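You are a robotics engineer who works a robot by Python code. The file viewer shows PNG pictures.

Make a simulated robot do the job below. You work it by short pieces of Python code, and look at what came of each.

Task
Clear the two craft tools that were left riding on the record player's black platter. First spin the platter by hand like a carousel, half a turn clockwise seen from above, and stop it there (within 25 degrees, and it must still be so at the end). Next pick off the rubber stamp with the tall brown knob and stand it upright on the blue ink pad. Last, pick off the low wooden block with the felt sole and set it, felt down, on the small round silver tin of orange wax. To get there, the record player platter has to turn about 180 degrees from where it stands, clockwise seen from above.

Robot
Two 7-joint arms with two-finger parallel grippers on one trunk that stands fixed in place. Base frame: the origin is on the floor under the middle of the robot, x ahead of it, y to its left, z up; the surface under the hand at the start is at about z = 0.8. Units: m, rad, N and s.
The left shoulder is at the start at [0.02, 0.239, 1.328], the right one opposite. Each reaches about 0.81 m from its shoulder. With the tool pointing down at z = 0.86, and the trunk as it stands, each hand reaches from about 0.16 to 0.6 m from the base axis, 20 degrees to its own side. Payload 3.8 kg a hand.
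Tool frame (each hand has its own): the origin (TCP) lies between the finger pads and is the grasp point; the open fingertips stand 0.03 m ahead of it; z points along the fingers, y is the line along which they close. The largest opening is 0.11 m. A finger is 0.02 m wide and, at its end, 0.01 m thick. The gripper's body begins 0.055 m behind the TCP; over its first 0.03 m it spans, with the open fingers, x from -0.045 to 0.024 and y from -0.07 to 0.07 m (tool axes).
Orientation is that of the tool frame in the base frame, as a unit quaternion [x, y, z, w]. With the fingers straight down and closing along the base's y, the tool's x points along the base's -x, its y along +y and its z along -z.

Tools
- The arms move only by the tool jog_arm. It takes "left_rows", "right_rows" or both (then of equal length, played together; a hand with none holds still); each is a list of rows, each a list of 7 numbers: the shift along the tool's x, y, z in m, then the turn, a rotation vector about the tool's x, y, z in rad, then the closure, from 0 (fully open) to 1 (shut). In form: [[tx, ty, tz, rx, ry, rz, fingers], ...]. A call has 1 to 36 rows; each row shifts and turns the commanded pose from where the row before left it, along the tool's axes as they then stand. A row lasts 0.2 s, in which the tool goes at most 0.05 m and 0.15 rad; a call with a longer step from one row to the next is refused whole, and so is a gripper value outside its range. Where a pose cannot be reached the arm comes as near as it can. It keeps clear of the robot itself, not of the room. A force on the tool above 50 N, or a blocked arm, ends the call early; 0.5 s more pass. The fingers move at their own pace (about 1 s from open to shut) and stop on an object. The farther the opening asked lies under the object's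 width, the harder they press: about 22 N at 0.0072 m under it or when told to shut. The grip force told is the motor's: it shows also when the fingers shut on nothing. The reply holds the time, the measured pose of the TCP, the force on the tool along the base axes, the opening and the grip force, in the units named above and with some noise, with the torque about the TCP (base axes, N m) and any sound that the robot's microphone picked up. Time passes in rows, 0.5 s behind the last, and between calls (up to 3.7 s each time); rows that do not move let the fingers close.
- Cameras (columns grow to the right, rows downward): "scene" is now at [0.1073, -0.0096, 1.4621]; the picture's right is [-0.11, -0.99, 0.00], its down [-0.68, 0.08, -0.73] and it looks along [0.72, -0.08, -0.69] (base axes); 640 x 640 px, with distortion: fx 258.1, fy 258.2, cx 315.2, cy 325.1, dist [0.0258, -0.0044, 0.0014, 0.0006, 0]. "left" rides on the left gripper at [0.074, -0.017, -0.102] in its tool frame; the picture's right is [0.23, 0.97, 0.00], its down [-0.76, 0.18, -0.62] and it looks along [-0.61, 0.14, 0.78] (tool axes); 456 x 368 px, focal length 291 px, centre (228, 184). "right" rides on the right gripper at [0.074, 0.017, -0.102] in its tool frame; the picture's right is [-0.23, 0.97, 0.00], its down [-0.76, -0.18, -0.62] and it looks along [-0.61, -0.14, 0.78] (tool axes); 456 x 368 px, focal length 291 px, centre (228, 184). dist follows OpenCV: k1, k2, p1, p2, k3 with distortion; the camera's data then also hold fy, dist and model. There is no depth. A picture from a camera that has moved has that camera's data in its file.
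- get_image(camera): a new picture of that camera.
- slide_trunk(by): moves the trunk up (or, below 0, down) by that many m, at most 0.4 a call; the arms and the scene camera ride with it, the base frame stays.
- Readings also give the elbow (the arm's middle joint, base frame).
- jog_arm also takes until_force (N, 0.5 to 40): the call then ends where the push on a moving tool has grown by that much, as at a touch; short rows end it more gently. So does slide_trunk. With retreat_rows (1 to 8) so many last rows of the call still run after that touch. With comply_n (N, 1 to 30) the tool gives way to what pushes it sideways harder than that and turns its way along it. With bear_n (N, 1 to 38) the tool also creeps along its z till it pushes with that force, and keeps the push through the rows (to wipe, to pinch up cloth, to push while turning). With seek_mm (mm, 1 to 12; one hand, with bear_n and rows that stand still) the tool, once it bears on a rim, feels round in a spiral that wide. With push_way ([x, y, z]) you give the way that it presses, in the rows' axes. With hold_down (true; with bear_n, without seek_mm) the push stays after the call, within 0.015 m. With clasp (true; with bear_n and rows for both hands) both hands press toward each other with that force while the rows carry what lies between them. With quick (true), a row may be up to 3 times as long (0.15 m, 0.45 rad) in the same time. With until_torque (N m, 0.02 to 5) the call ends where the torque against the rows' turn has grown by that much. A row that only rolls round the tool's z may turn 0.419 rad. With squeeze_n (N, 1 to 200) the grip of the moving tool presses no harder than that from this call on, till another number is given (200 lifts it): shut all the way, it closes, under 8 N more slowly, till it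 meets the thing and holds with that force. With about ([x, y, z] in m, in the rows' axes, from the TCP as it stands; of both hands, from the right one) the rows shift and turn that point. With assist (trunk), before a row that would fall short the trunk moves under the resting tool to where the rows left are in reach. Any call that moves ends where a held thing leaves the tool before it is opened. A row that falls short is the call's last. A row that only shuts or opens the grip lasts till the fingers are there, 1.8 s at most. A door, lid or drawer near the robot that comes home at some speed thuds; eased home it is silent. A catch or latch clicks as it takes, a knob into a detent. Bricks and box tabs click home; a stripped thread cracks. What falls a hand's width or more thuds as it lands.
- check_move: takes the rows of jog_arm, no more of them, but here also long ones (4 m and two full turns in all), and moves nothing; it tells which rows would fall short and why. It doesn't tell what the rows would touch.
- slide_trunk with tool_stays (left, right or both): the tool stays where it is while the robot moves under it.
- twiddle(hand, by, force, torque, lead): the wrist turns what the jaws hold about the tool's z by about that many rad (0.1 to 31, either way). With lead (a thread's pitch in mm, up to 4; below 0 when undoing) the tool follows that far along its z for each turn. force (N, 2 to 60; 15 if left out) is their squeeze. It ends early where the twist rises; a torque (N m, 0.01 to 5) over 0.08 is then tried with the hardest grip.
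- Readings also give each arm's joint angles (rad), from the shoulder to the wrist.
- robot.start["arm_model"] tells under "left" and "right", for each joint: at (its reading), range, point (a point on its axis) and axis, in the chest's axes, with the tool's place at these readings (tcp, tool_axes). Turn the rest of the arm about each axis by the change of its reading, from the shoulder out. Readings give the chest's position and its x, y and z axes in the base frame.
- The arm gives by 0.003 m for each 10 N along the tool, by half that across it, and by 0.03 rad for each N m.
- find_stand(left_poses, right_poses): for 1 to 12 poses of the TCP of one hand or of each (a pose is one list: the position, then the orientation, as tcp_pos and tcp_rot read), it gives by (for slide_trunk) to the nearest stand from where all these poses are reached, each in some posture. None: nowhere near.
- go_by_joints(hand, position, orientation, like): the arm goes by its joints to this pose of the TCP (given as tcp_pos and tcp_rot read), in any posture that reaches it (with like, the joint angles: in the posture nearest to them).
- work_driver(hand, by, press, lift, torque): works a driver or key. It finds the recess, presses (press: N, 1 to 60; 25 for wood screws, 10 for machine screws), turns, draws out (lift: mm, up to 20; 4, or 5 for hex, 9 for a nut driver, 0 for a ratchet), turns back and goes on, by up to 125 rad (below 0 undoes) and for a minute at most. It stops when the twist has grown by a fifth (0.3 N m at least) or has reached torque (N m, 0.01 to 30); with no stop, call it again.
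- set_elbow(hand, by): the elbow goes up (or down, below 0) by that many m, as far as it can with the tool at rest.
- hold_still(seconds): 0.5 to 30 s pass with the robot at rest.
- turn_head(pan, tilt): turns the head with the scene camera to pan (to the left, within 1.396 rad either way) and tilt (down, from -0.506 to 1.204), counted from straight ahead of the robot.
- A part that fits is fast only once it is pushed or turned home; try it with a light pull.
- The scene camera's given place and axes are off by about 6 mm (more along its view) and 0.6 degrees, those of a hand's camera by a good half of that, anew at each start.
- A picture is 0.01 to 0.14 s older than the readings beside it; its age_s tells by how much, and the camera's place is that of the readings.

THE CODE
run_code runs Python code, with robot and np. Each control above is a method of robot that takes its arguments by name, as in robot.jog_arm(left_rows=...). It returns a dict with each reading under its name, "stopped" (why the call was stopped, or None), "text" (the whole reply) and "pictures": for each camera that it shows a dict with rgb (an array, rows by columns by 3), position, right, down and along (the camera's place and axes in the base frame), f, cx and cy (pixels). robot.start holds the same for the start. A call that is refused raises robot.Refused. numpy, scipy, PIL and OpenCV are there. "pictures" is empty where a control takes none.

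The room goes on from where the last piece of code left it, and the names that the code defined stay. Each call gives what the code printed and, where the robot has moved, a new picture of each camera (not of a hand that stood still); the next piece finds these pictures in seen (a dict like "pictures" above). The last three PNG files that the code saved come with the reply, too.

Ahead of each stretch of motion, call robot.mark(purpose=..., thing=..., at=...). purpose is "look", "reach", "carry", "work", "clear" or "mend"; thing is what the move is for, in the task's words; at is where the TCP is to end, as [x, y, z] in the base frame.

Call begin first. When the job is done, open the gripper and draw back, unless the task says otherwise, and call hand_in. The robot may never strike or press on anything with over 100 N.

Request:
begin()

```text
The code runs in /workdir/runs/start0.
time_s: 0.0
left_tcp_pos: [0.467, 0.1322, 1.1414]
left_tcp_rot: [0.0, 1.0, -0.002, -0.001]
left_wrist_force: [0.6, 0.1, -0.5]
left_torque: [0.02, 0.04, -0.03]
left_gripper_width: 0.1103
left_gripper_force: 0.1
left_joint angles: [1.655, 0.557, -1.676, 1.667, -1.503, 1.504, -2.037]
left_elbow: [0.3085, 0.3829, 1.3489]
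right_tcp_pos: [0.5093, -0.3066, 1.0807]
right_tcp_rot: [0.0, 1.0, 0.0, 0.0]
right_wrist_force: [-0.3, -0.1, 0.4]
right_torque: [-0.04, 0.02, -0.01]
right_gripper_width: 0.1098
right_gripper_force: 0.0
right_joint angles: [1.14, 0.791, -1.077, 1.482, -1.887, 1.712, -2.548]
right_elbow: [0.2476, -0.4487, 1.2384]
trunk travel left (down, up): [-0.424, 0.146]
chest position: [0.0008, -0.0005, 1.3275]
chest axes: [[1.0, 0.0, 0.0], [0.0, 1.0, 0.0], [0.0, 0.0, 1.0]]
head pan, tilt: [-0.11, 0.757]
at 0 s; pictures: scene, right, left
```

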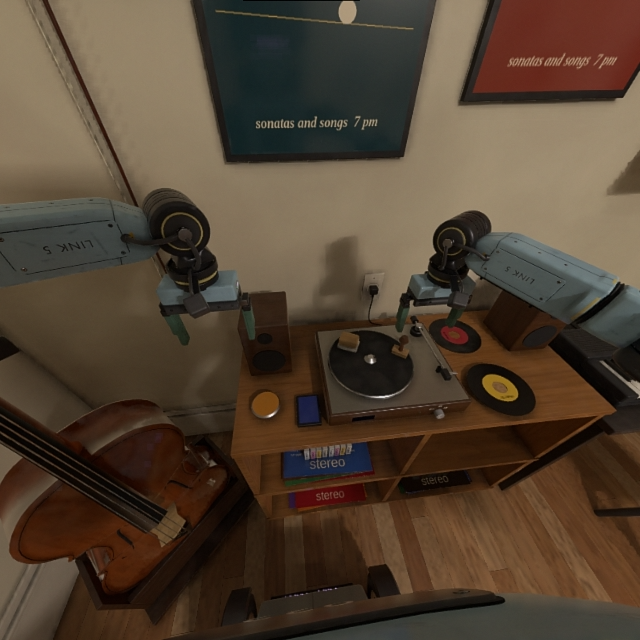

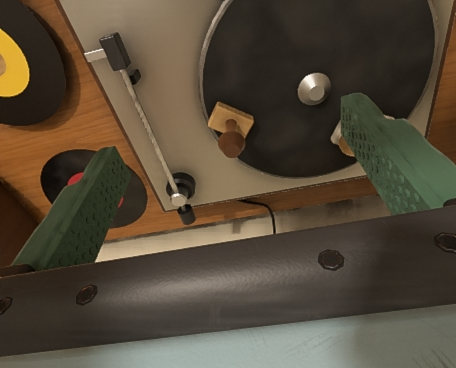

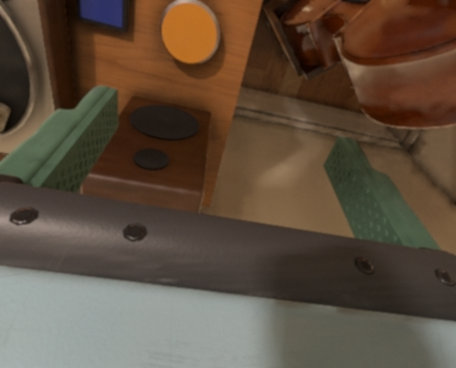

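```python
from PIL import Image
import cv2
S=robot.start
print(S.keys())
for k,p in S['pictures'].items():
    print(k,{a:(b if a!='rgb' else b.shape) for a,b in p.items()})
print(S['arm_model'])
def crop(p,x0,y0,x1,y1,s,name,grid=0):
    im=Image.fromarray(p['rgb']).crop((x0,y0,x1,y1)).resize(((x1-x0)*s,(y1-y0)*s),Image.BICUBIC)
    im.save(name)
P0=S['pictures']
crop(P0['scene'],230,280,490,450,5,'a.png')
crop(P0['right'],0,0,456,260,3,'b.png')
crop(P0['left'],0,0,456,260,3,'c.png')
```

```text
dict_keys(['stopped', 'text', 'time_s', 'left_tcp_pos', 'left_tcp_rot', 'left_wrist_force', 'left_torque', 'left_gripper_width', 'left_gripper_force', 'left_joint angles', 'left_elbow', 'right_tcp_pos', 'right_tcp_rot', 'right_wrist_force', 'right_torque', 'right_gripper_width', 'right_gripper_force', 'right_joint angles', 'right_elbow', 'trunk travel left (down, up)', 'chest position', 'chest axes', 'head pan, tilt', 'pictures', 'arm_model'])
scene {'position': array([ 0.1073, -0.0096,  1.4621]), 'right': array([-0.1095, -0.994 ,  0.    ]), 'down': array([-0.6823,  0.0752, -0.7272]), 'along': array([ 0.7228, -0.0797, -0.6865]), 'f': 258.1, 'cx': 315.2, 'cy': 325.1, 'fy': 258.2, 'dist': array([ 0.0258, -0.0044,  0.0014,  0.0006,  0.    ]), 'model': 'radial', 'age_s': 0.036, 'rgb': (640, 640, 3)}
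right {'position': array([ 0.4359, -0.291 ,  1.184 ]), 'right': array([ 0.2258,  0.9741, -0.    ]), 'down': array([ 0.762 , -0.1766,  0.623 ]), 'along': array([ 0.6069, -0.1407, -0.7823]), 'f': 290.6, 'cx': 228.0, 'cy': 184.0, 'age_s': 0.027, 'rgb': (368, 456, 3)}
left {'position': array([0.3941, 0.1153, 1.2438]), 'right': array([-0.2287,  0.9735, -0.0029]), 'down': array([0.7629, 0.1811, 0.6206]), 'along': array([ 0.6047,  0.1397, -0.7841]), 'f': 290.6, 'cx': 228.0, 'cy': 184.0, 'age_s': 0.026, 'rgb': (368, 456, 3)}
{'left': {'at': [1.6551, 0.55728, -1.67482, 1.66731, -1.50325, 1.50447, -2.03732], 'range': [[-1.15192, 2.96706], [-0.40143, 2.56563], [-2.56563, 2.56563], [0.03491, 2.51327], [-2.86234, 2.86234], [-2.00713, 2.00713], [-3.00197, 3.00197]], 'point': [[0.02, 0.1698, 0.0], [0.02, 0.2388, 0.0], [0.1018, 0.29, 0.0069], [0.3084, 0.3843, 0.0213], [0.3776, 0.3127, 0.017], [0.4684, 0.1323, 0.0036], [0.4684, 0.1323, -0.0514]], 'axis': [[0.0, -1.0, 0.0], [-0.0842, 0.0, 0.9964], [-0.8457, -0.5289, -0.0715], [0.029, 0.0882, -0.9957], [-0.449, 0.8911, 0.0658], [0.893, 0.4501, -0.0019], [0.0015, 0.0012, 1.0]], 'slides': [False, False, False, False, False, False, False], 'tcp': [0.4681, 0.1321, -0.1864], 'tool_axes': [[-1.0, -0.0003, 0.0015], [-0.0003, 1.0, -0.0012], [-0.0015, -0.0012, -1.0]]}, 'right': {'at': [1.1397, 0.79098, -1.07757, 1.48126, -1.88705, 1.71269, -2.54853], 'range': [[-1.15192, 2.96706], [-0.40143, 2.56563], [-2.56563, 2.56563], [0.03491, 2.51327], [-2.86234, 2.86234], [-2.00713, 2.00713], [-3.00197, 3.00197]], 'point': [[0.02, -0.1698, 0.0], [0.02, -0.2388, 0.0], [0.0818, -0.3076, -0.0284], [0.2486, -0.4497, -0.0897], [0.3436, -0.4196, -0.0854], [0.5097, -0.3077, -0.0567], [0.5097, -0.3077, -0.1117]], 'axis': [[0.0, -1.0, 0.0], [-0.4179, 0.0, -0.9085], [0.6388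, -0.7111, -0.2938], [0.0622, -0.3329, 0.9409], [0.8209, 0.5533, 0.1414], [-0.5589, 0.8293, -0.0002], [0.0001, -0.0001, -1.0]], 'slides': [False, False, False, False, False, False, False], 'tcp': [0.5097, -0.3077, -0.2467], 'tool_axes': [[-1.0, 0.0, -0.0001], [0.0, 1.0, -0.0001], [0.0001, -0.0001, -1.0]]}}
at 0 s; pictures: a.png, b.png, c.png
```

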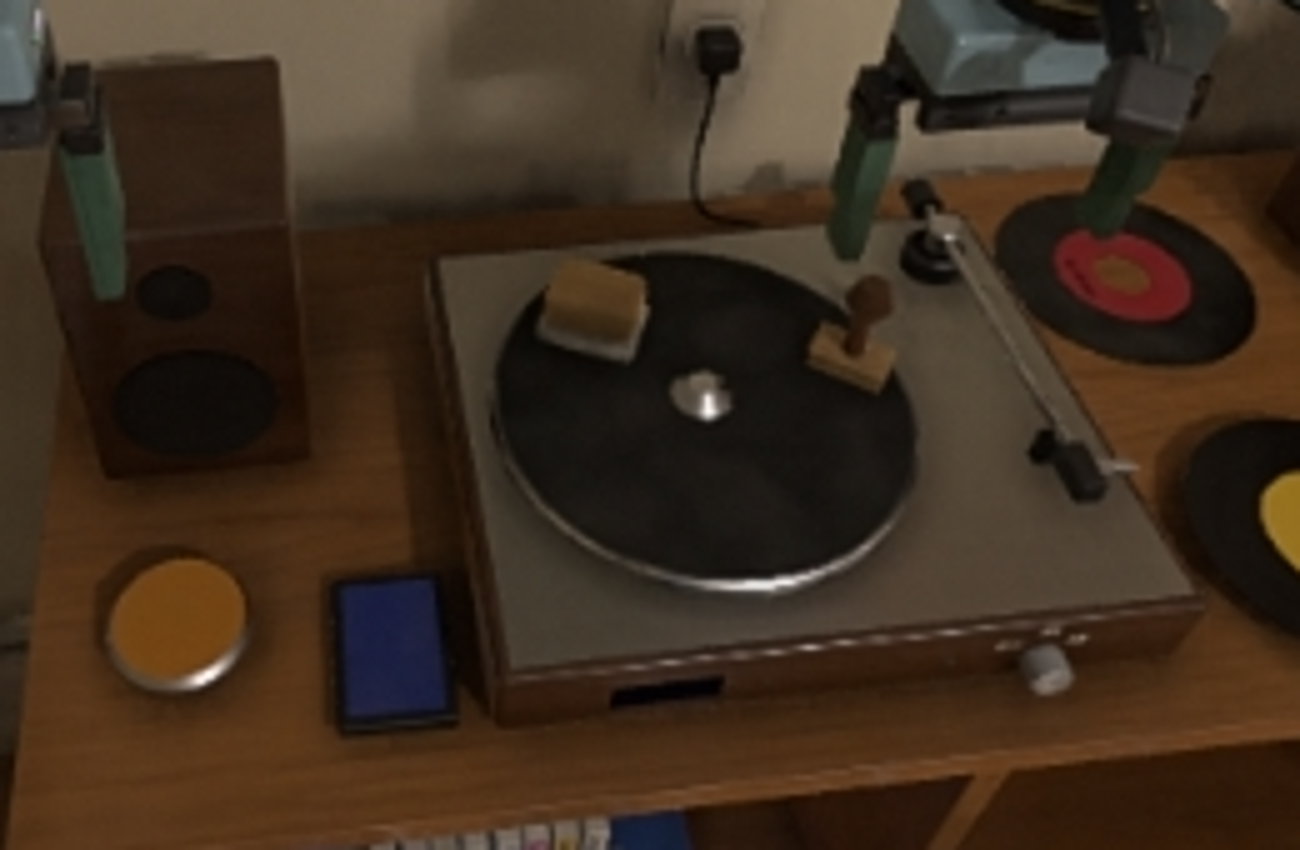

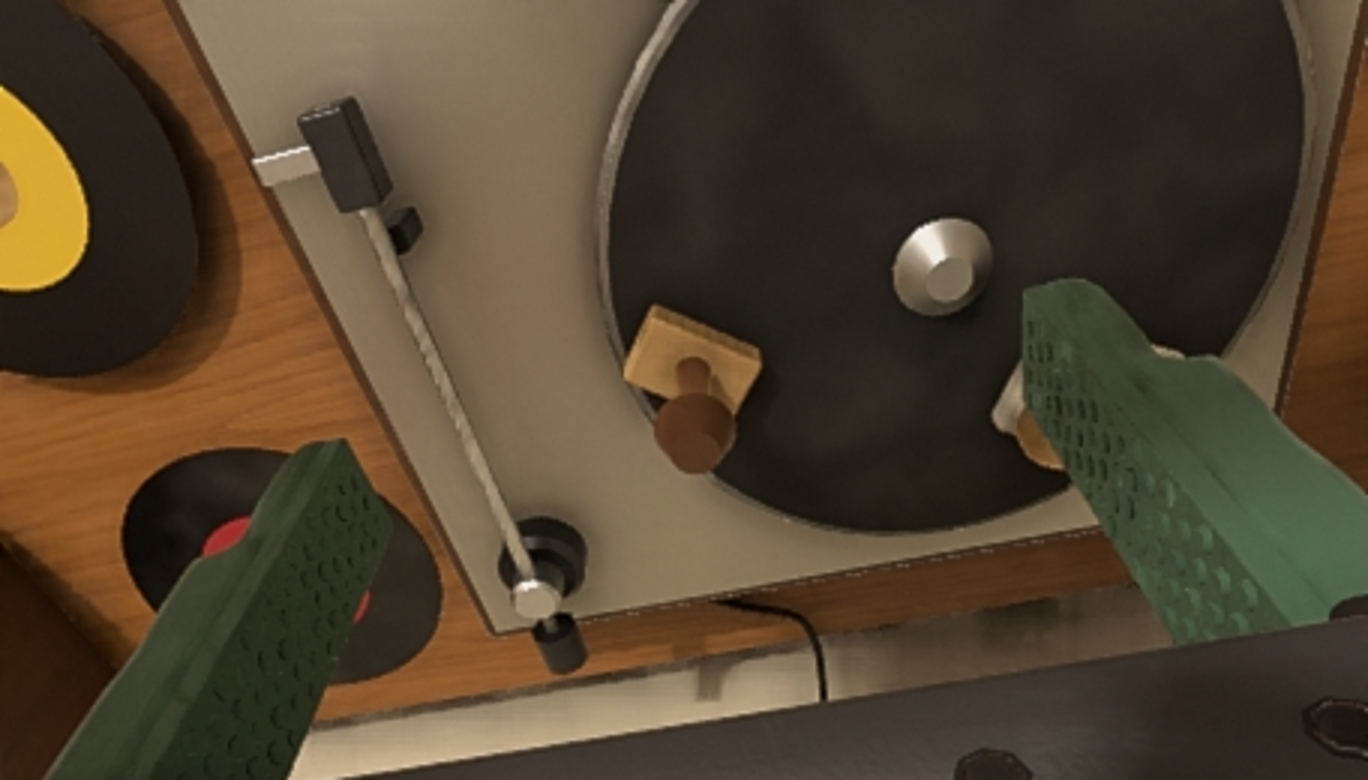

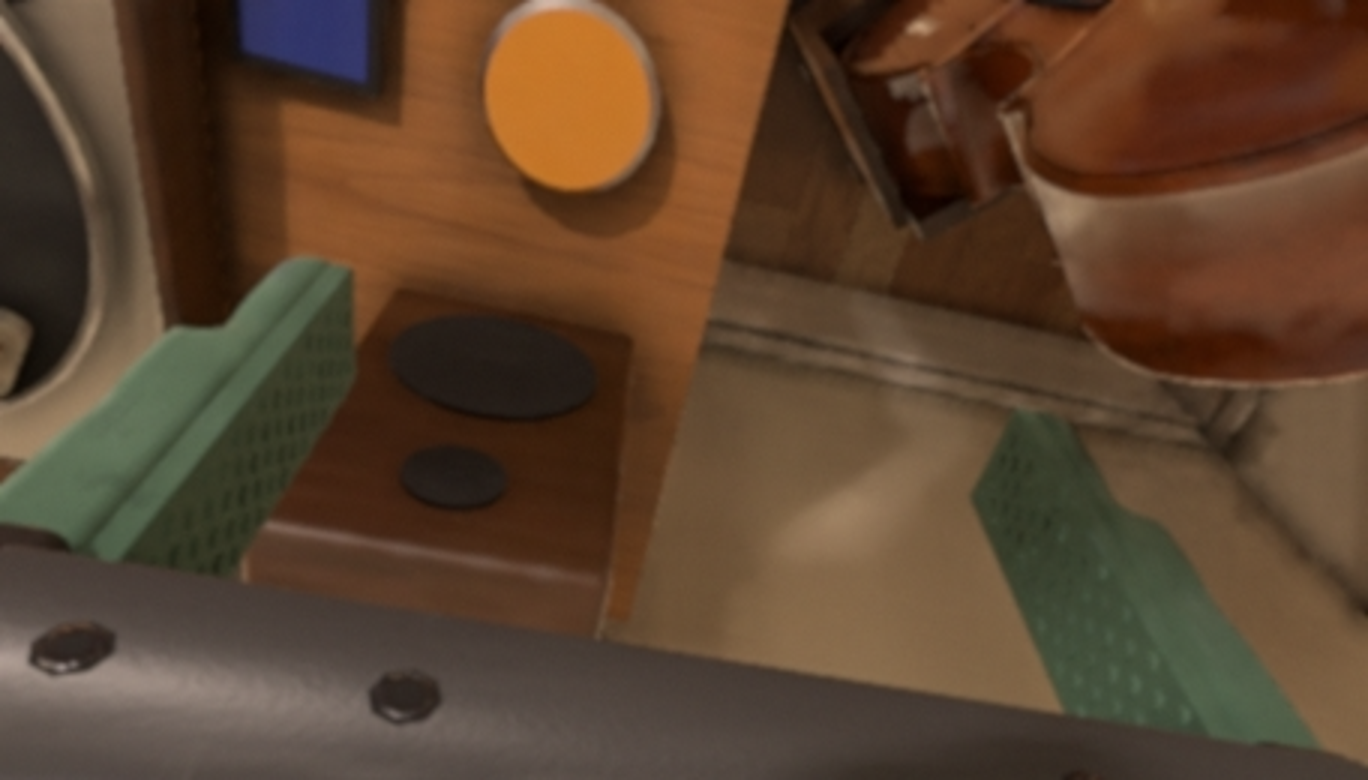

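```python
from scipy.spatial.transform import Rotation as Rot
from scipy.optimize import least_squares
np.set_printoptions(precision=4,suppress=True)
def ray(p,u,v):
    if 'dist' in p:
        K=np.array([[p['f'],0,p['cx']],[0,p.get('fy',p['f']),p['cy']],[0,0,1]])
        x,y=cv2.undistortPoints(np.array([[[u,v]]],float),K,np.array(p['dist']))[0,0]
    else:
        x,y=(u-p['cx'])/p['f'],(v-p['cy'])/p['f']
    d=x*np.array(p['right'])+y*np.array(p['down'])+np.array(p['along'])
    return np.array(p['position']),d/np.linalg.norm(d)
def proj(p,X):
    X=np.atleast_2d(X)-np.array(p['position'])
    c=np.stack([X@p['right'],X@p['down'],X@p['along']],1)
    K=np.array([[p['f'],0,p['cx']],[0,p.get('fy',p['f']),p['cy']],[0,0,1]])
    return cv2.projectPoints(c,np.zeros(3),np.zeros(3),K,np.array(p.get('dist',np.zeros(5)),float))[0][:,0]
def onz(p,u,v,z):
    o,d=ray(p,u,v); return o+d*(z-o[2])/d[2]
def tri(obs):
    A=np.zeros((3,3));b=np.zeros(3)
    R=[ray(*o) for o in obs]
    for o,d in R:
        M=np.eye(3)-np.outer(d,d);A+=M;b+=M@o
    X=np.linalg.solve(A,b)
    return X,[round(float(np.linalg.norm(np.cross(X-o,d))),4) for o,d in R]
sc=lambda u,v:(P0['scene'],230+u/5-.5,280+v/5-.5)
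rc=lambda u,v:(P0['right'],u/3-.5,v/3-.5)
lc=lambda u,v:(P0['left'],u/3-.5,v/3-.5)
for n,o in dict(spindle_top=[sc(704,383),rc(950,279)],spbase=[sc(702,396),rc(942,267)],knob=[sc(870,298),rc(695,432)],
  pivot=[sc(944,226),rc(535,599)],corner=[sc(962,215),rc(495,634)],lift=[sc(1137,467),rc(257,172)],
  stampcorner=[sc(881,376),rc(655,315)],stampc2=[sc(808,347),rc(762,360)],
  wax=[sc(178,620),lc(569,100)],padc=[sc(342,584),lc(367,83)],padc2=[sc(434,578),lc(242,53)],spk=[sc(104,476),lc(632,338)],spk2=[sc(309,459),lc(397,290)],tw=[sc(174,293),lc(453,477)],woof=[sc(195,402),lc(492,366)]).items():
    print(n,*tri(o))
```

```text
spindle_top [ 0.5742 -0.224   0.8757] [0.0012, 0.0012]
spbase [ 0.5739 -0.2244  0.8644] [0.0011, 0.0011]
knob [ 0.5936 -0.3225  0.9154] [0.0022, 0.0022]
pivot [ 0.7008 -0.427   0.8611] [0.0029, 0.0029]
corner [ 0.7666 -0.4834  0.8054] [0.0025, 0.0025]
lift [ 0.4825 -0.4377  0.8901] [0.0042, 0.0042]
stampcorner [ 0.5644 -0.3291  0.8781] [0.0039, 0.0039]
stampc2 [ 0.5925 -0.2944  0.8757] [0.0036, 0.0036]
wax [0.4829 0.0842 0.8297] [0.0007, 0.0007]
padc [ 0.499  -0.0038  0.8214] [0.0006, 0.0006]
padc2 [ 0.4996 -0.0561  0.8184] [0.0003, 0.0003]
spk [0.5856 0.1317 0.8255] [0.0008, 0.0008]
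spk2 [0.5931 0.0105 0.8137] [0.0004, 0.0004]
tw [0.5874 0.0715 0.9733] [0.0, 0.0]
woof [0.5849 0.0708 0.8871] [0.0005, 0.0005]
at 0 s; pictures: none, as the robot has not moved
```

```python
def avg(cam,n=4):
    ps=[robot.get_image(camera=cam)['pictures'][cam] for _ in range(n)]
    p=dict(ps[-1]); p['rgb']=np.mean([q['rgb'].astype(float) for q in ps],0).round().astype(np.uint8)
    for k in ['position','right','down','along']: p[k]=np.mean([q[k] for q in ps],0)
    return p
def crop(p,x0,y0,x1,y1,s,name,g=0.7,pts=None):
    a=(255*(p['rgb']/255.)**g).astype(np.uint8)
    im=np.array(Image.fromarray(a).crop((x0,y0,x1,y1)).resize(((x1-x0)*s,(y1-y0)*s),Image.BICUBIC))
    if pts is not None:
        for u,v in proj(p,np.array(pts)):
            if abs(u)<5000 and abs(v)<5000: cv2.circle(im,(int(round((u+.5-x0)*s)),int(round((v+.5-y0)*s))),2,(0,255,0),-1)
    Image.fromarray(im).save(name)
A0={c:avg(c,3) for c in ['scene','right']}
crop(A0['scene'],320,320,430,410,11,'a.png')
crop(A0['right'],180,0,456,200,5,'b.png')
crop(A0['scene'],240,375,340,440,12,'c.png')
```

```text
at 0 s; pictures: a.png, b.png, c.png
```

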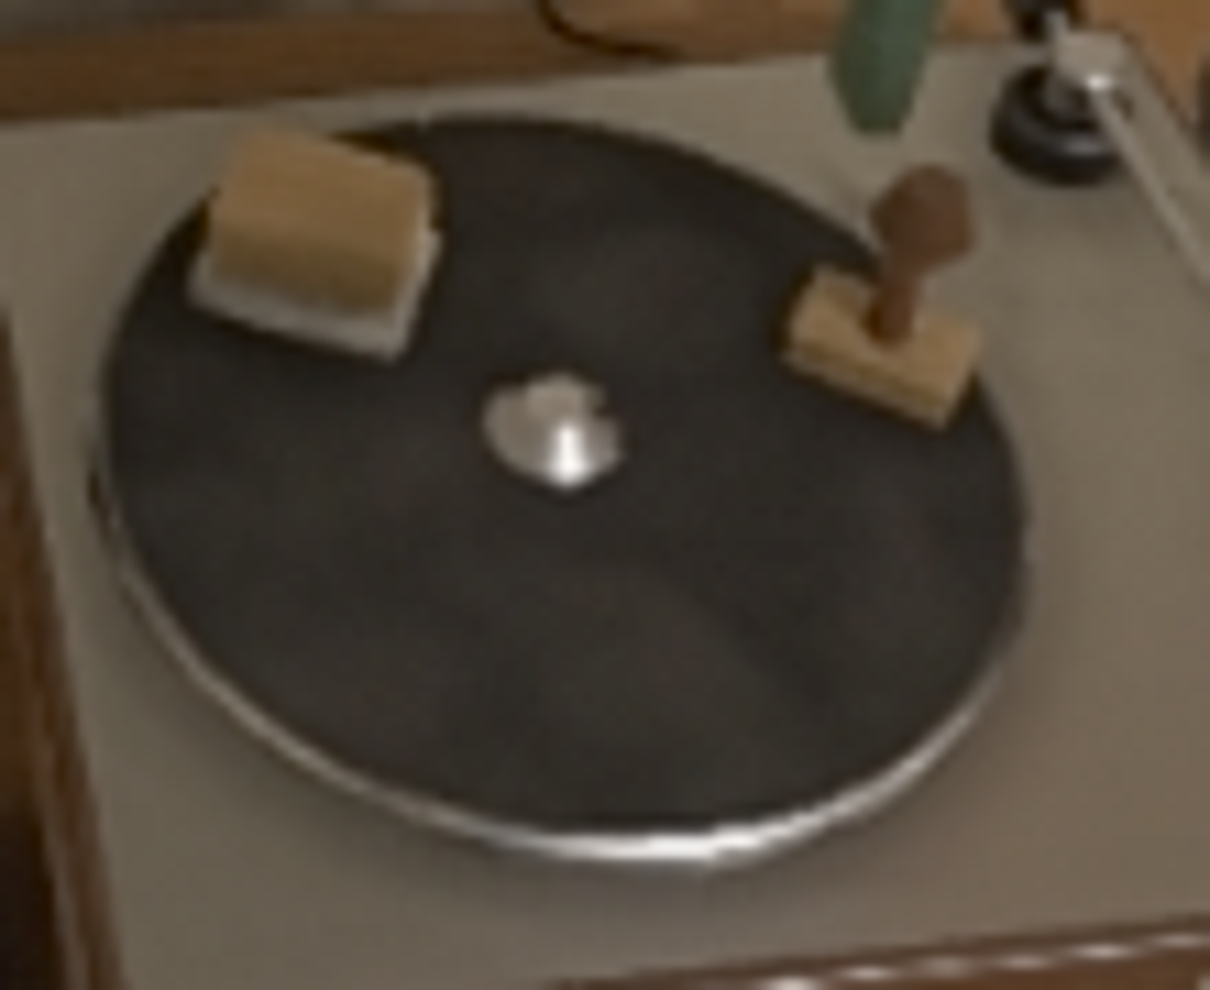

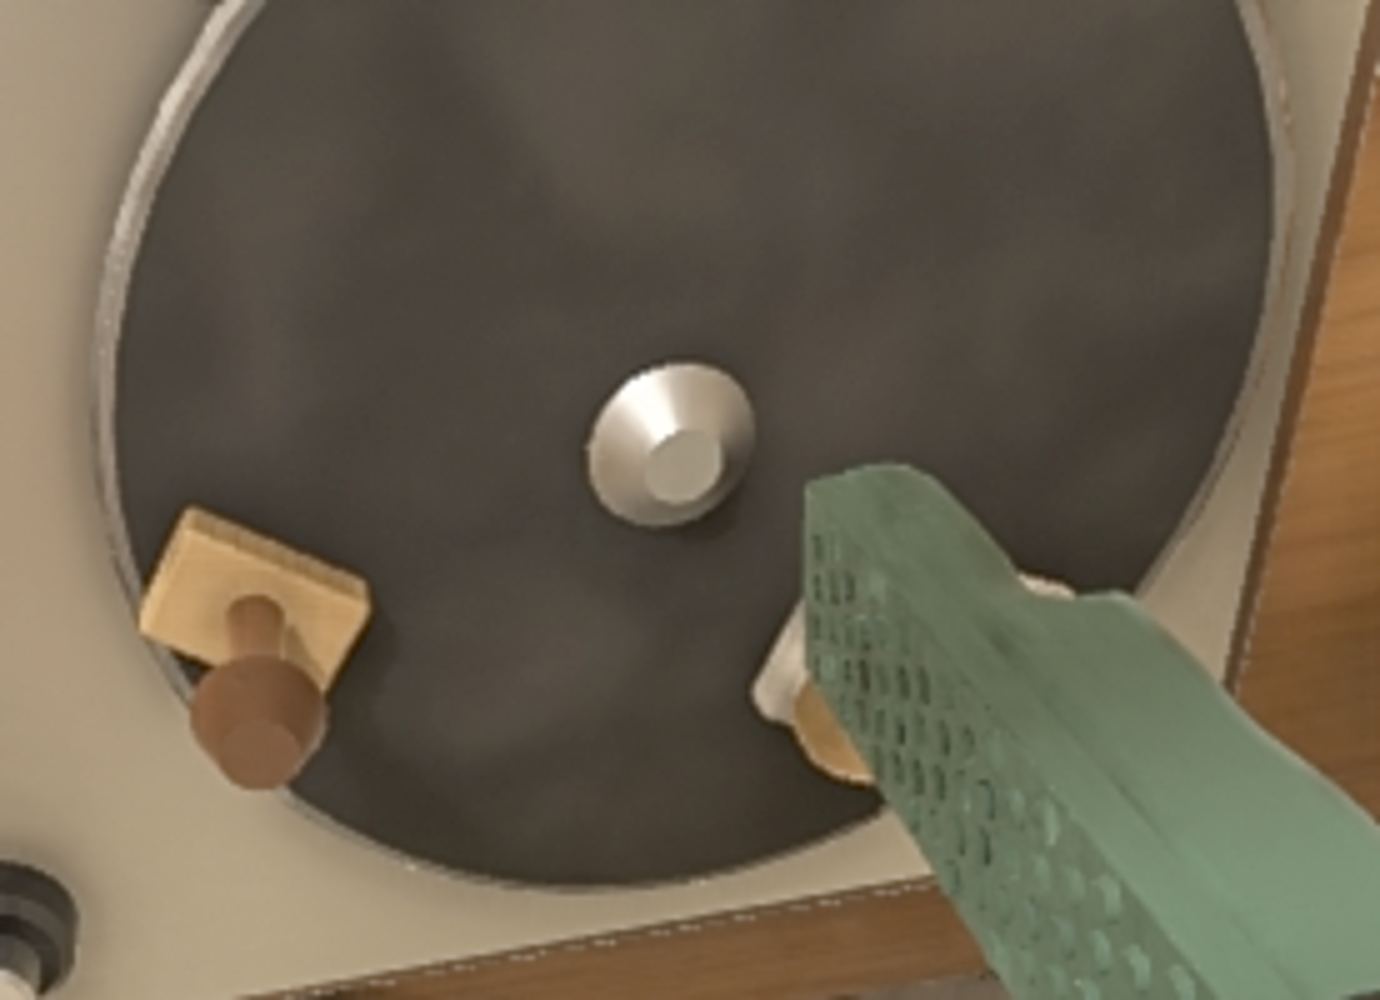

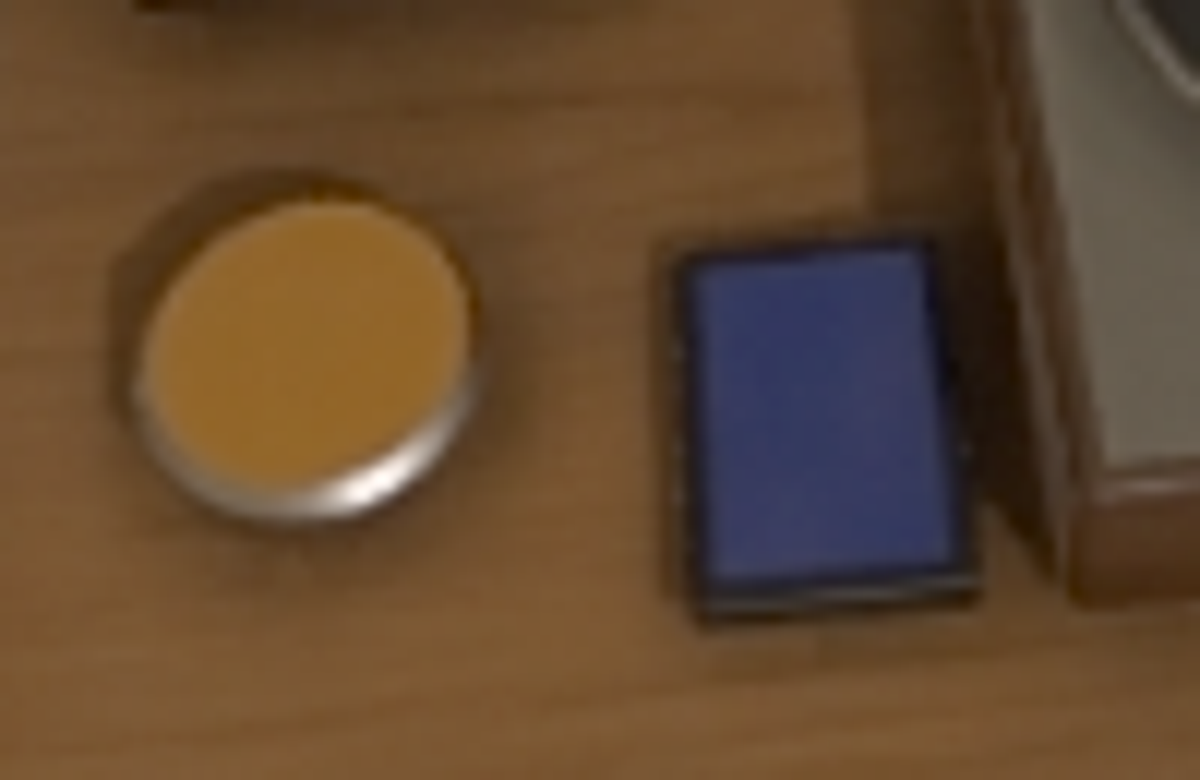

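```python
def px(p,x0,y0,s): return lambda u,v:(p,x0+u/s-.5,y0+v/s-.5)
a=px(A0['scene'],320,320,11); b=px(A0['right'],180,0,5); c=px(A0['scene'],240,375,12)
eS=[(500,116),(700,157),(830,232),(1000,420),(1027,540),(985,675),(850,785),(650,832),(450,805),(250,692),(130,540),(103,400),(150,260)]
eR=[(262,2),(180,135),(130,280),(116,420),(140,575),(300,793),(420,862),(600,886),(760,862),(875,812),(1145,585),(1230,420),(1270,230),(1262,90),(1235,3)]
def circ(P):
    P=np.array(P)[:,:2]
    r=least_squares(lambda q:np.linalg.norm(P-q[:2],axis=1)-q[2],[*P.mean(0),.1])
    return r.x,round(float(np.std(r.fun)),5)
for z in [.85,.86,.87,.88]:
    print(z,circ([onz(*a(*e),z) for e in eS]),circ([onz(*b(*e),z) for e in eR]), onz(*b(671,444),z))
print('sptop',tri([a(557,396),b(684,466)]))
print('knob top',tri([a(935,190),b(262,757)]))
print('knob mid',tri([a(922,218),b(259,715)]))
print('neck base',tri([a(888,325),b(255,618)]))
print('stamp corners',[onz(*b(*e),.878) for e in [(186,522),(369,604),(139,627)]])
print('stamp corners',[onz(*a(*e),.878) for e in [(948,398),(788,322),(980,330),(822,266)]])
print('felt',[onz(*a(*e),.865) for e in [(190,298),(395,360),(438,250)]], onz(*b(752,700),.868))
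print('blocktop',[onz(*a(*e),.895) for e in [(218,200),(405,250),(435,175),(255,130)]])
print('pad',[onz(*c(*e),.82) for e in [(696,266),(920,248),(953,565),(712,582)]])
print('tin',circ([onz(*c(*e),.83) for e in [(320,203),(420,228),(468,320),(420,425),(280,492),(180,450),(147,370),(200,255)]]))
print('deck',[onz(*sc(*e),.85) for e in [(428,258),(962,215),(1203,600),(500,680)]])
```

```text
0.85 (array([ 0.5854, -0.2283,  0.1238]), 0.00123) (array([ 0.5788, -0.2224,  0.1288]), 0.00054) [ 0.5788 -0.2218  0.85  ]
0.86 (array([ 0.5776, -0.2247,  0.1217]), 0.00121) (array([ 0.5745, -0.2244,  0.125 ]), 0.00052) [ 0.5745 -0.2238  0.86  ]
0.87 (array([ 0.5698, -0.2211,  0.1197]), 0.00119) (array([ 0.5702, -0.2265,  0.1211]), 0.00051) [ 0.5703 -0.2259  0.87  ]
0.88 (array([ 0.562 , -0.2176,  0.1177]), 0.00117) (array([ 0.566 , -0.2285,  0.1173]), 0.00049) [ 0.566 -0.228  0.88 ]
sptop (array([ 0.5745, -0.2238,  0.8773]), [0.0019, 0.0019])
knob top (array([ 0.5963, -0.3234,  0.9238]), [0.0008, 0.0008])
knob mid (array([ 0.5929, -0.322 ,  0.915 ]), [0.0025, 0.0025])
neck base (array([ 0.5905, -0.3217,  0.875 ]), [0.0029, 0.0029])
stamp corners [array([ 0.5604, -0.3327,  0.878 ]), array([ 0.5889, -0.2967,  0.878 ]), array([ 0.5826, -0.3496,  0.878 ])]
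stamp corners [array([ 0.5644, -0.3256,  0.878 ]), array([ 0.5948, -0.2923,  0.878 ]), array([ 0.5865, -0.3429,  0.878 ]), array([ 0.6139, -0.3083,  0.878 ])]
felt [array([ 0.6324, -0.1347,  0.865 ]), array([ 0.6038, -0.1869,  0.865 ]), array([ 0.6429, -0.2082,  0.865 ])] [ 0.6409 -0.2089  0.868 ]
blocktop [array([ 0.641 , -0.1423,  0.895 ]), array([ 0.6169, -0.1894,  0.895 ]), array([ 0.6439, -0.2041,  0.895 ]), array([ 0.6669, -0.1576,  0.895 ])]
pad [array([ 0.4993, -0.003 ,  0.82  ]), array([ 0.4983, -0.0554,  0.82  ]), array([ 0.4211, -0.0538,  0.82  ]), array([ 0.423 , -0.0019,  0.82  ])]
tin (array([0.4843, 0.0848, 0.0355]), 0.00048)
deck [array([ 0.7225, -0.0771,  0.85  ]), array([ 0.7246, -0.4507,  0.85  ]), array([ 0.4253, -0.4534,  0.85  ]), array([ 0.4192, -0.0801,  0.85  ])]
at 0 s; pictures: none, as the robot has not moved
```

```python
from scipy.spatial.transform import Slerp
from scipy.interpolate import CubicSpline
C=np.array([0.574,-0.2245]); ZM=0.862
R0=Rot.from_quat([0,1,0,0])
def ori(head,tilt): return Rot.from_euler('z',head,degrees=True)*Rot.from_euler('y',-tilt,degrees=True)*R0
def pose(r,h='right'): return np.array(r[h+'_tcp_pos']),Rot.from_quat(r[h+'_tcp_rot'])
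def torows(p0,r0,Ps,Rs,g):
    rows=[];g=np.broadcast_to(g,len(Ps))
    for p,r,gg in zip(Ps,Rs,g):
        rows.append([*map(float,r0.inv().apply(p-p0)),*map(float,(r0.inv()*r).as_rotvec()),float(gg)]);p0,r0=p,r
    return rows
def ease(n): 
    t=np.arange(1,n+1)/n; return t*t*(3-2*t)
def line(p0,r0,p1,r1,n,g):
    s=ease(n); sl=Slerp([0,1],Rot.concatenate([r0,r1]))
    return torows(p0,r0,[p0+(p1-p0)*k for k in s],[sl(k) for k in s],g)
def show(r,h='right'):
    print('stop',r['stopped'],'t',r['time_s'],{k:r[k] for k in r if k.startswith(h) or 'sound' in k},r['chest position'])
RS=ori(0,20); print(RS.as_matrix())
def tcp_at(ang,h=0,rad=0.08):
    tip=np.array([*(C+rad*np.array([np.cos(np.radians(ang)),np.sin(np.radians(ang))])),ZM+h])
    return tip-RS.apply([0.008,0,0.03])
last=robot.start
p0,r0=pose(last)
Ps=[tcp_at(230,.015)]+[tcp_at(a_) for a_ in range(230,29,-10)]
print(Ps[0],Ps[-1])
print(robot.check_move(right_rows=torows(p0,r0,Ps,[RS]*len(Ps),1))['text'])
# later poses
Q=[(np.array([0.56,-0.126,0.97]),ori(10,20)),(np.array([0.555,-0.127,0.925]),ori(10,20)),(np.array([0.456,-0.031,0.885]),ori(30,20)),(np.array([0.5,-0.275,0.95]),ori(-29,20)),(np.array([0.5,-0.275,0.9]),ori(-29,20)),(np.array([0.48,-0.05,1.0]),ori(10,20))]
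print(robot.check_move(right_rows=torows(p0,r0,Ps+[q[0] for q in Q],[RS]*len(Ps)+[q[1] for q in Q],1))['text'])
```

```text
[[-0.9397  0.      0.342 ]
 [ 0.      1.      0.    ]
 [-0.342   0.     -0.9397]]
[ 0.5198 -0.2858  0.9079] [ 0.6405 -0.1845  0.8929]
every row is in reach
every row is in reach
at 0 s; pictures: scene
```

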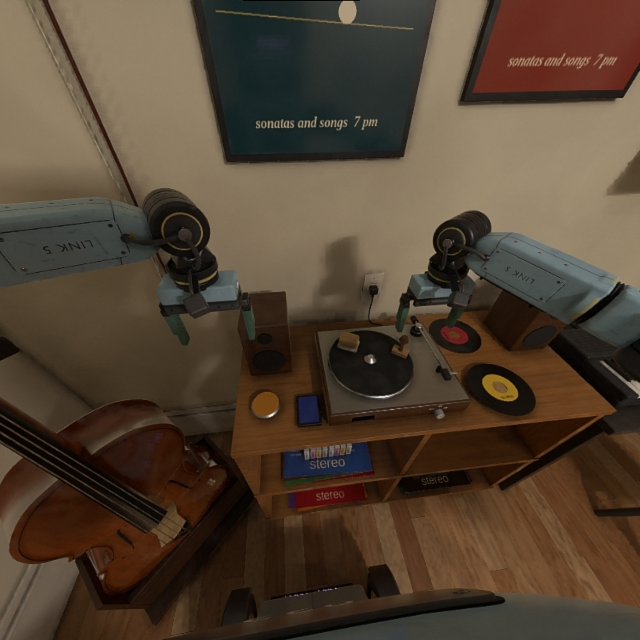

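```python
robot.mark(purpose='reach',thing='record player platter',at=tcp_at(230).tolist())
last=robot.jog_arm(right_rows=line(p0,r0,tcp_at(230,.018),RS,10,np.minimum(1,np.arange(1,11)/6)))
show(last); print(last['text'])
```

```text
stop None t 2.4 {'right_tcp_pos': [0.5215, -0.2888, 0.9107], 'right_tcp_rot': [0.0, 0.985, -0.001, 0.172], 'right_wrist_force': [0.9, 0.3, -0.8], 'right_torque': [0.0, -0.01, -0.03], 'right_gripper_width': 0.0, 'right_gripper_force': 17.2, 'right_joint angles': [0.826, 0.766, -1.183, 1.47, -2.307, 1.096, -2.41], 'right_elbow': [0.2116, -0.4409, 1.165], "right joints allow a turn about the tool's z of": [5.934, -0.698]} [0.0008, -0.0005, 1.3275]
time_s: 2.4
left_tcp_pos: [0.4671, 0.1322, 1.1414]
left_tcp_rot: [0.0, 1.0, -0.002, -0.001]
left_wrist_force: [0.3, 0.3, -0.7]
left_torque: [-0.05, -0.02, -0.01]
left_gripper_width: 0.1103
left_gripper_force: 0.2
left_joint angles: [1.655, 0.557, -1.676, 1.667, -1.503, 1.504, -2.037]
left_elbow: [0.3085, 0.3829, 1.3489]
right_tcp_pos: [0.5215, -0.2888, 0.9107]
right_tcp_rot: [0.0, 0.985, -0.001, 0.172]
right_wrist_force: [0.9, 0.3, -0.8]
right_torque: [0.0, -0.01, -0.03]
right_gripper_width: 0.0
right_gripper_force: 17.2
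right_joint angles: [0.826, 0.766, -1.183, 1.47, -2.307, 1.096, -2.41]
right_elbow: [0.2116, -0.4409, 1.165]
right joints allow a turn about the tool's z of: [5.934, -0.698]
trunk travel left (down, up): [-0.424, 0.146]
chest position: [0.0008, -0.0005, 1.3275]
chest axes: [[1.0, 0.0, 0.0], [0.0, 1.0, 0.0], [0.0, 0.0, 1.0]]
head pan, tilt: [-0.11, 0.757]
at 2 s; pictures: scene, right
```

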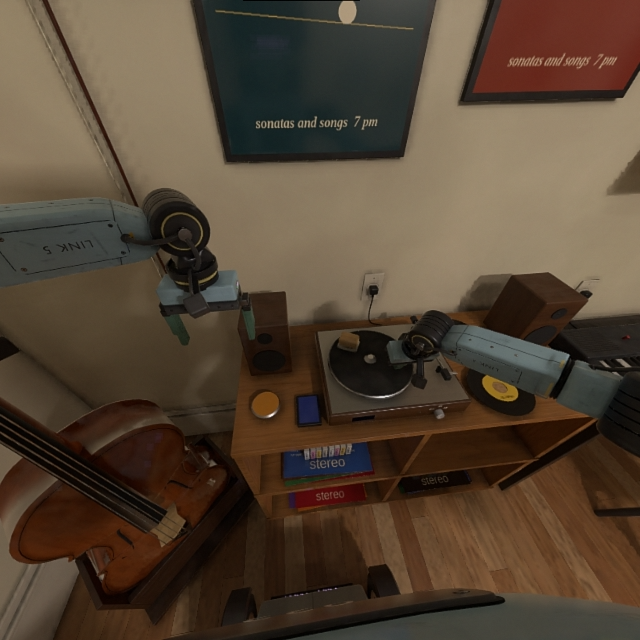

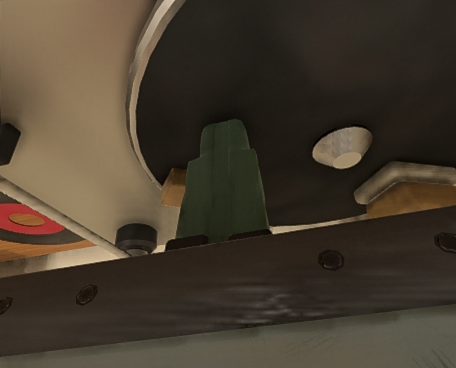

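```python
A1=dict(seen)
g=robot.get_image(camera='right'); print(g.get('right_tcp_pos'))
th=np.radians(np.arange(0,360,5))
ring=lambda c,r,z:np.stack([c[0]+r*np.cos(th),c[1]+r*np.sin(th),z+0*th],1)
crop(A1['right'],100,0,456,260,4,'a.png',pts=np.vstack([ring(C,.124,ZM),ring(C,.0185,ZM)[::3],[[*C,.876]]]))
```

```text
None
at 2 s; pictures: a.png
```

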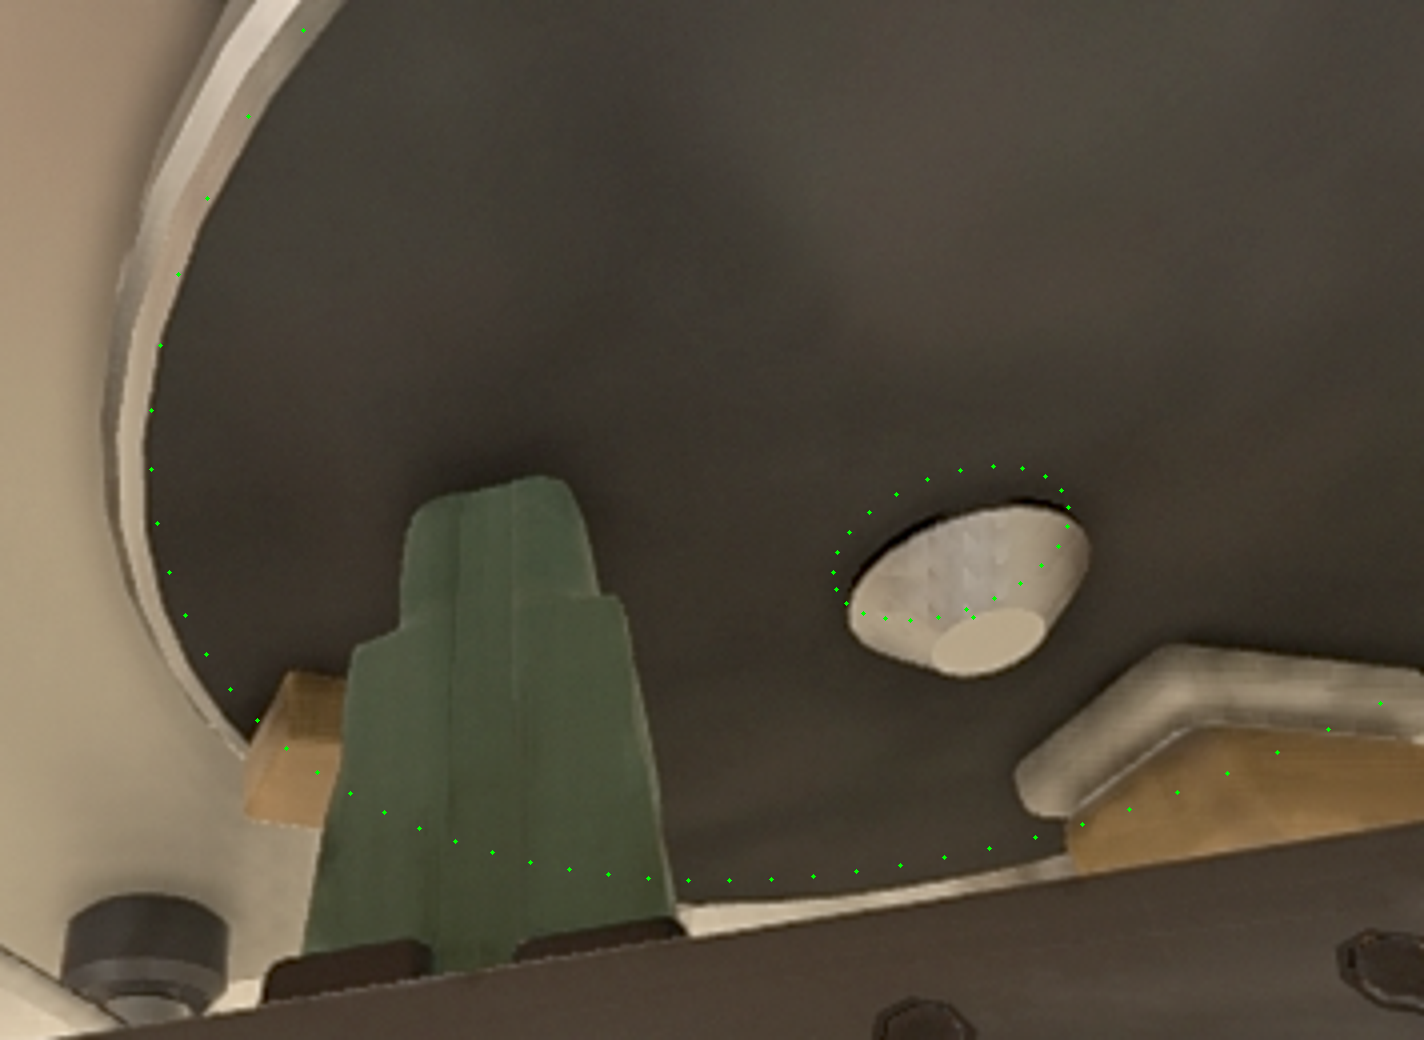

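```python
d=px(A1['right'],100,0,4)
print('sptop',tri([d(989,642),b(684,466)]),tri([d(989,642),b(684,466),a(557,396)]))
eR1=[(345,2),(270,100),(205,222),(163,345),(146,460),(152,570),(190,665),(245,735),(700,906),(850,893),(1000,868)]
for z in [.862,.866,.868,.87,.872]:
    print(z,circ([onz(*d(*e),z) for e in eR1]),circ([onz(*b(*e),z) for e in eR]))
print(A1['right']['position'],g['pictures']['right']['position'])
```

```text
sptop (array([ 0.5696, -0.2256,  0.8839]), [0.0007, 0.0007]) (array([ 0.5732, -0.2237,  0.8804]), [0.001, 0.0024, 0.0018])
0.862 (array([ 0.5825, -0.2229,  0.1302]), 0.00081) (array([ 0.5737, -0.2248,  0.1242]), 0.00052)
0.866 (array([ 0.577 , -0.2245,  0.1259]), 0.00078) (array([ 0.572 , -0.2256,  0.1227]), 0.00051)
0.868 (array([ 0.5742, -0.2253,  0.1237]), 0.00076) (array([ 0.5711, -0.2261,  0.1219]), 0.00051)
0.87 (array([ 0.5715, -0.2261,  0.1216]), 0.00075) (array([ 0.5702, -0.2265,  0.1211]), 0.00051)
0.872 (array([ 0.5687, -0.2269,  0.1194]), 0.00074) (array([ 0.5694, -0.2269,  0.1204]), 0.0005)
[ 0.4167 -0.2716  0.9823] [ 0.4167 -0.2716  0.9823]
at 2 s; pictures: none, as the robot has not moved
```

```python
C=np.array([0.570,-0.226]); ZM=0.871
p,r=pose(last)
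robot.mark(purpose='reach',thing='record player platter',at=[p[0],p[1],0.902])
last=robot.jog_arm(right_rows=torows(p,r,[p-[0,0,.002*k] for k in range(1,11)],[r]*10,1),until_force=2.5)
show(last)
```

```text
stop stopped in row 7 (right hand): the force on the tool changed by as much as was asked; the commanded pose now lies on the row's line, as far along as the tool got t 4.3 {'right_tcp_pos': [0.5198, -0.2871, 0.9019], 'right_tcp_rot': [0.0, 0.985, -0.002, 0.172], 'right_wrist_force': [-0.8, -0.1, 0.9], 'right_torque': [0.04, 0.01, -0.03], 'right_gripper_width': 0.0, 'right_gripper_force': 17.5, 'right_joint angles': [0.813, 0.756, -1.19, 1.45, -2.318, 1.077, -2.407], 'right_elbow': [0.2122, -0.4393, 1.1631], "right joints allow a turn about the tool's z of": [5.934, -0.698]} [0.0007, -0.0005, 1.3274]
at 4 s; pictures: scene, right
```

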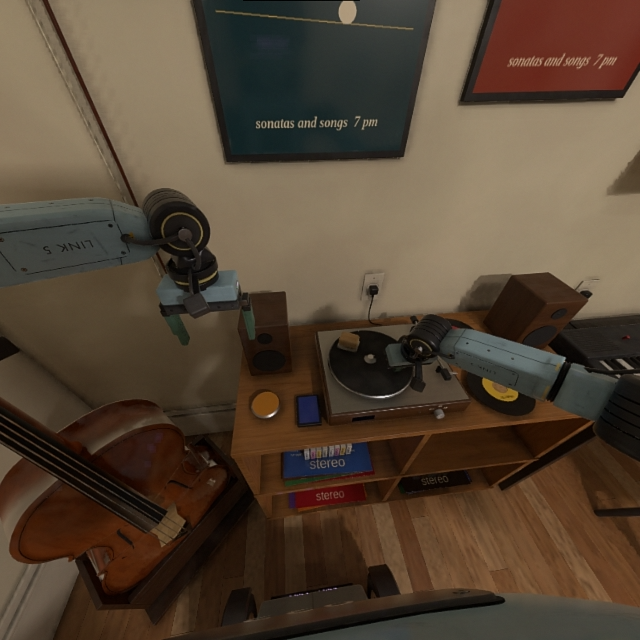

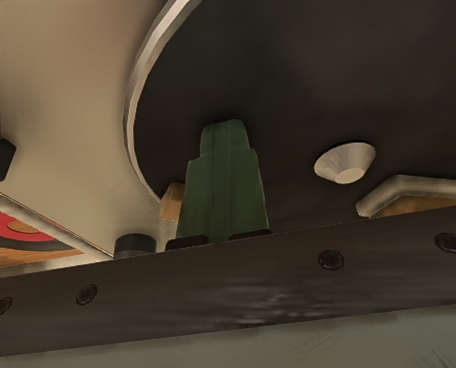

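```python
A2=dict(seen)
p,r=pose(last)
off=r.apply([0.008,0,0.03]); tip=p+off
rad=np.linalg.norm(tip[:2]-C); ang0=np.degrees(np.arctan2(*(tip[:2]-C)[::-1]))%360; print(rad,ang0)
def arc(a0,a1,n,still=0):
    angs=np.radians(np.r_[[a0]*(still+1),a0+(a1-a0)*ease(n)])
    P=[np.array([rad*np.cos(t),rad*np.sin(t),0]) for t in angs]
    return torows(P[0],RS,P[1:],[RS]*(len(P)-1),1)
DOWN=RS.inv().apply([0,0,-1]).tolist()
robot.mark(purpose='work',thing='record player platter',at=tcp_at(ang0-180,0,rad).tolist())
last=robot.jog_arm(right_rows=arc(ang0,ang0-100,20,3),bear_n=5,push_way=DOWN)
show(last)
```

```text
0.07752578662413852 232.1594285616544
stop None t 9.2 {'right_tcp_pos': [0.5143, -0.1684, 0.9018], 'right_tcp_rot': [0.0, 0.985, 0.0, 0.173], 'right_wrist_force': [-1.6, 0.6, 4.3], 'right_torque': [0.01, 0.03, -0.04], 'right_gripper_width': 0.0, 'right_gripper_force': 17.3, 'right_joint angles': [0.841, 0.527, -1.248, 1.461, -2.459, 1.211, -2.194], 'right_elbow': [0.2457, -0.3769, 1.139], "right joints allow a turn about the tool's z of": [5.585, -1.396]} [0.0004, -0.0003, 1.3274]
at 9 s; pictures: scene, right
```

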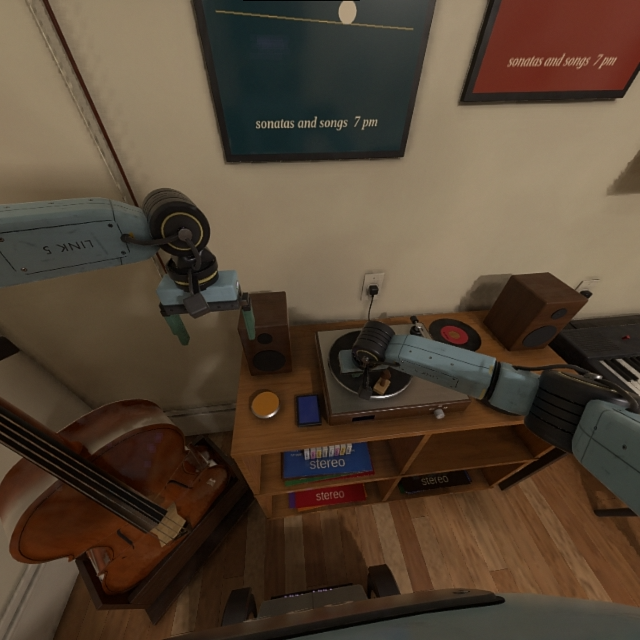

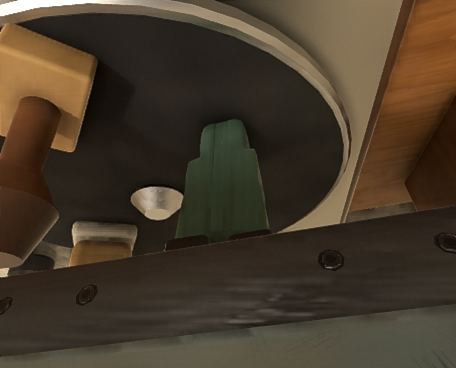

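```python
A3=dict(seen)
crop(A3['right'],0,0,300,290,4,'a.png',pts=np.vstack([ring(C,.121,ZM),[[*C,.884]]]))
crop(A3['scene'],320,310,430,420,10,'b.png')
print(A3['right']['position'])
```

```text
[ 0.4105 -0.1515  0.9724]
at 9 s; pictures: a.png, b.png
```

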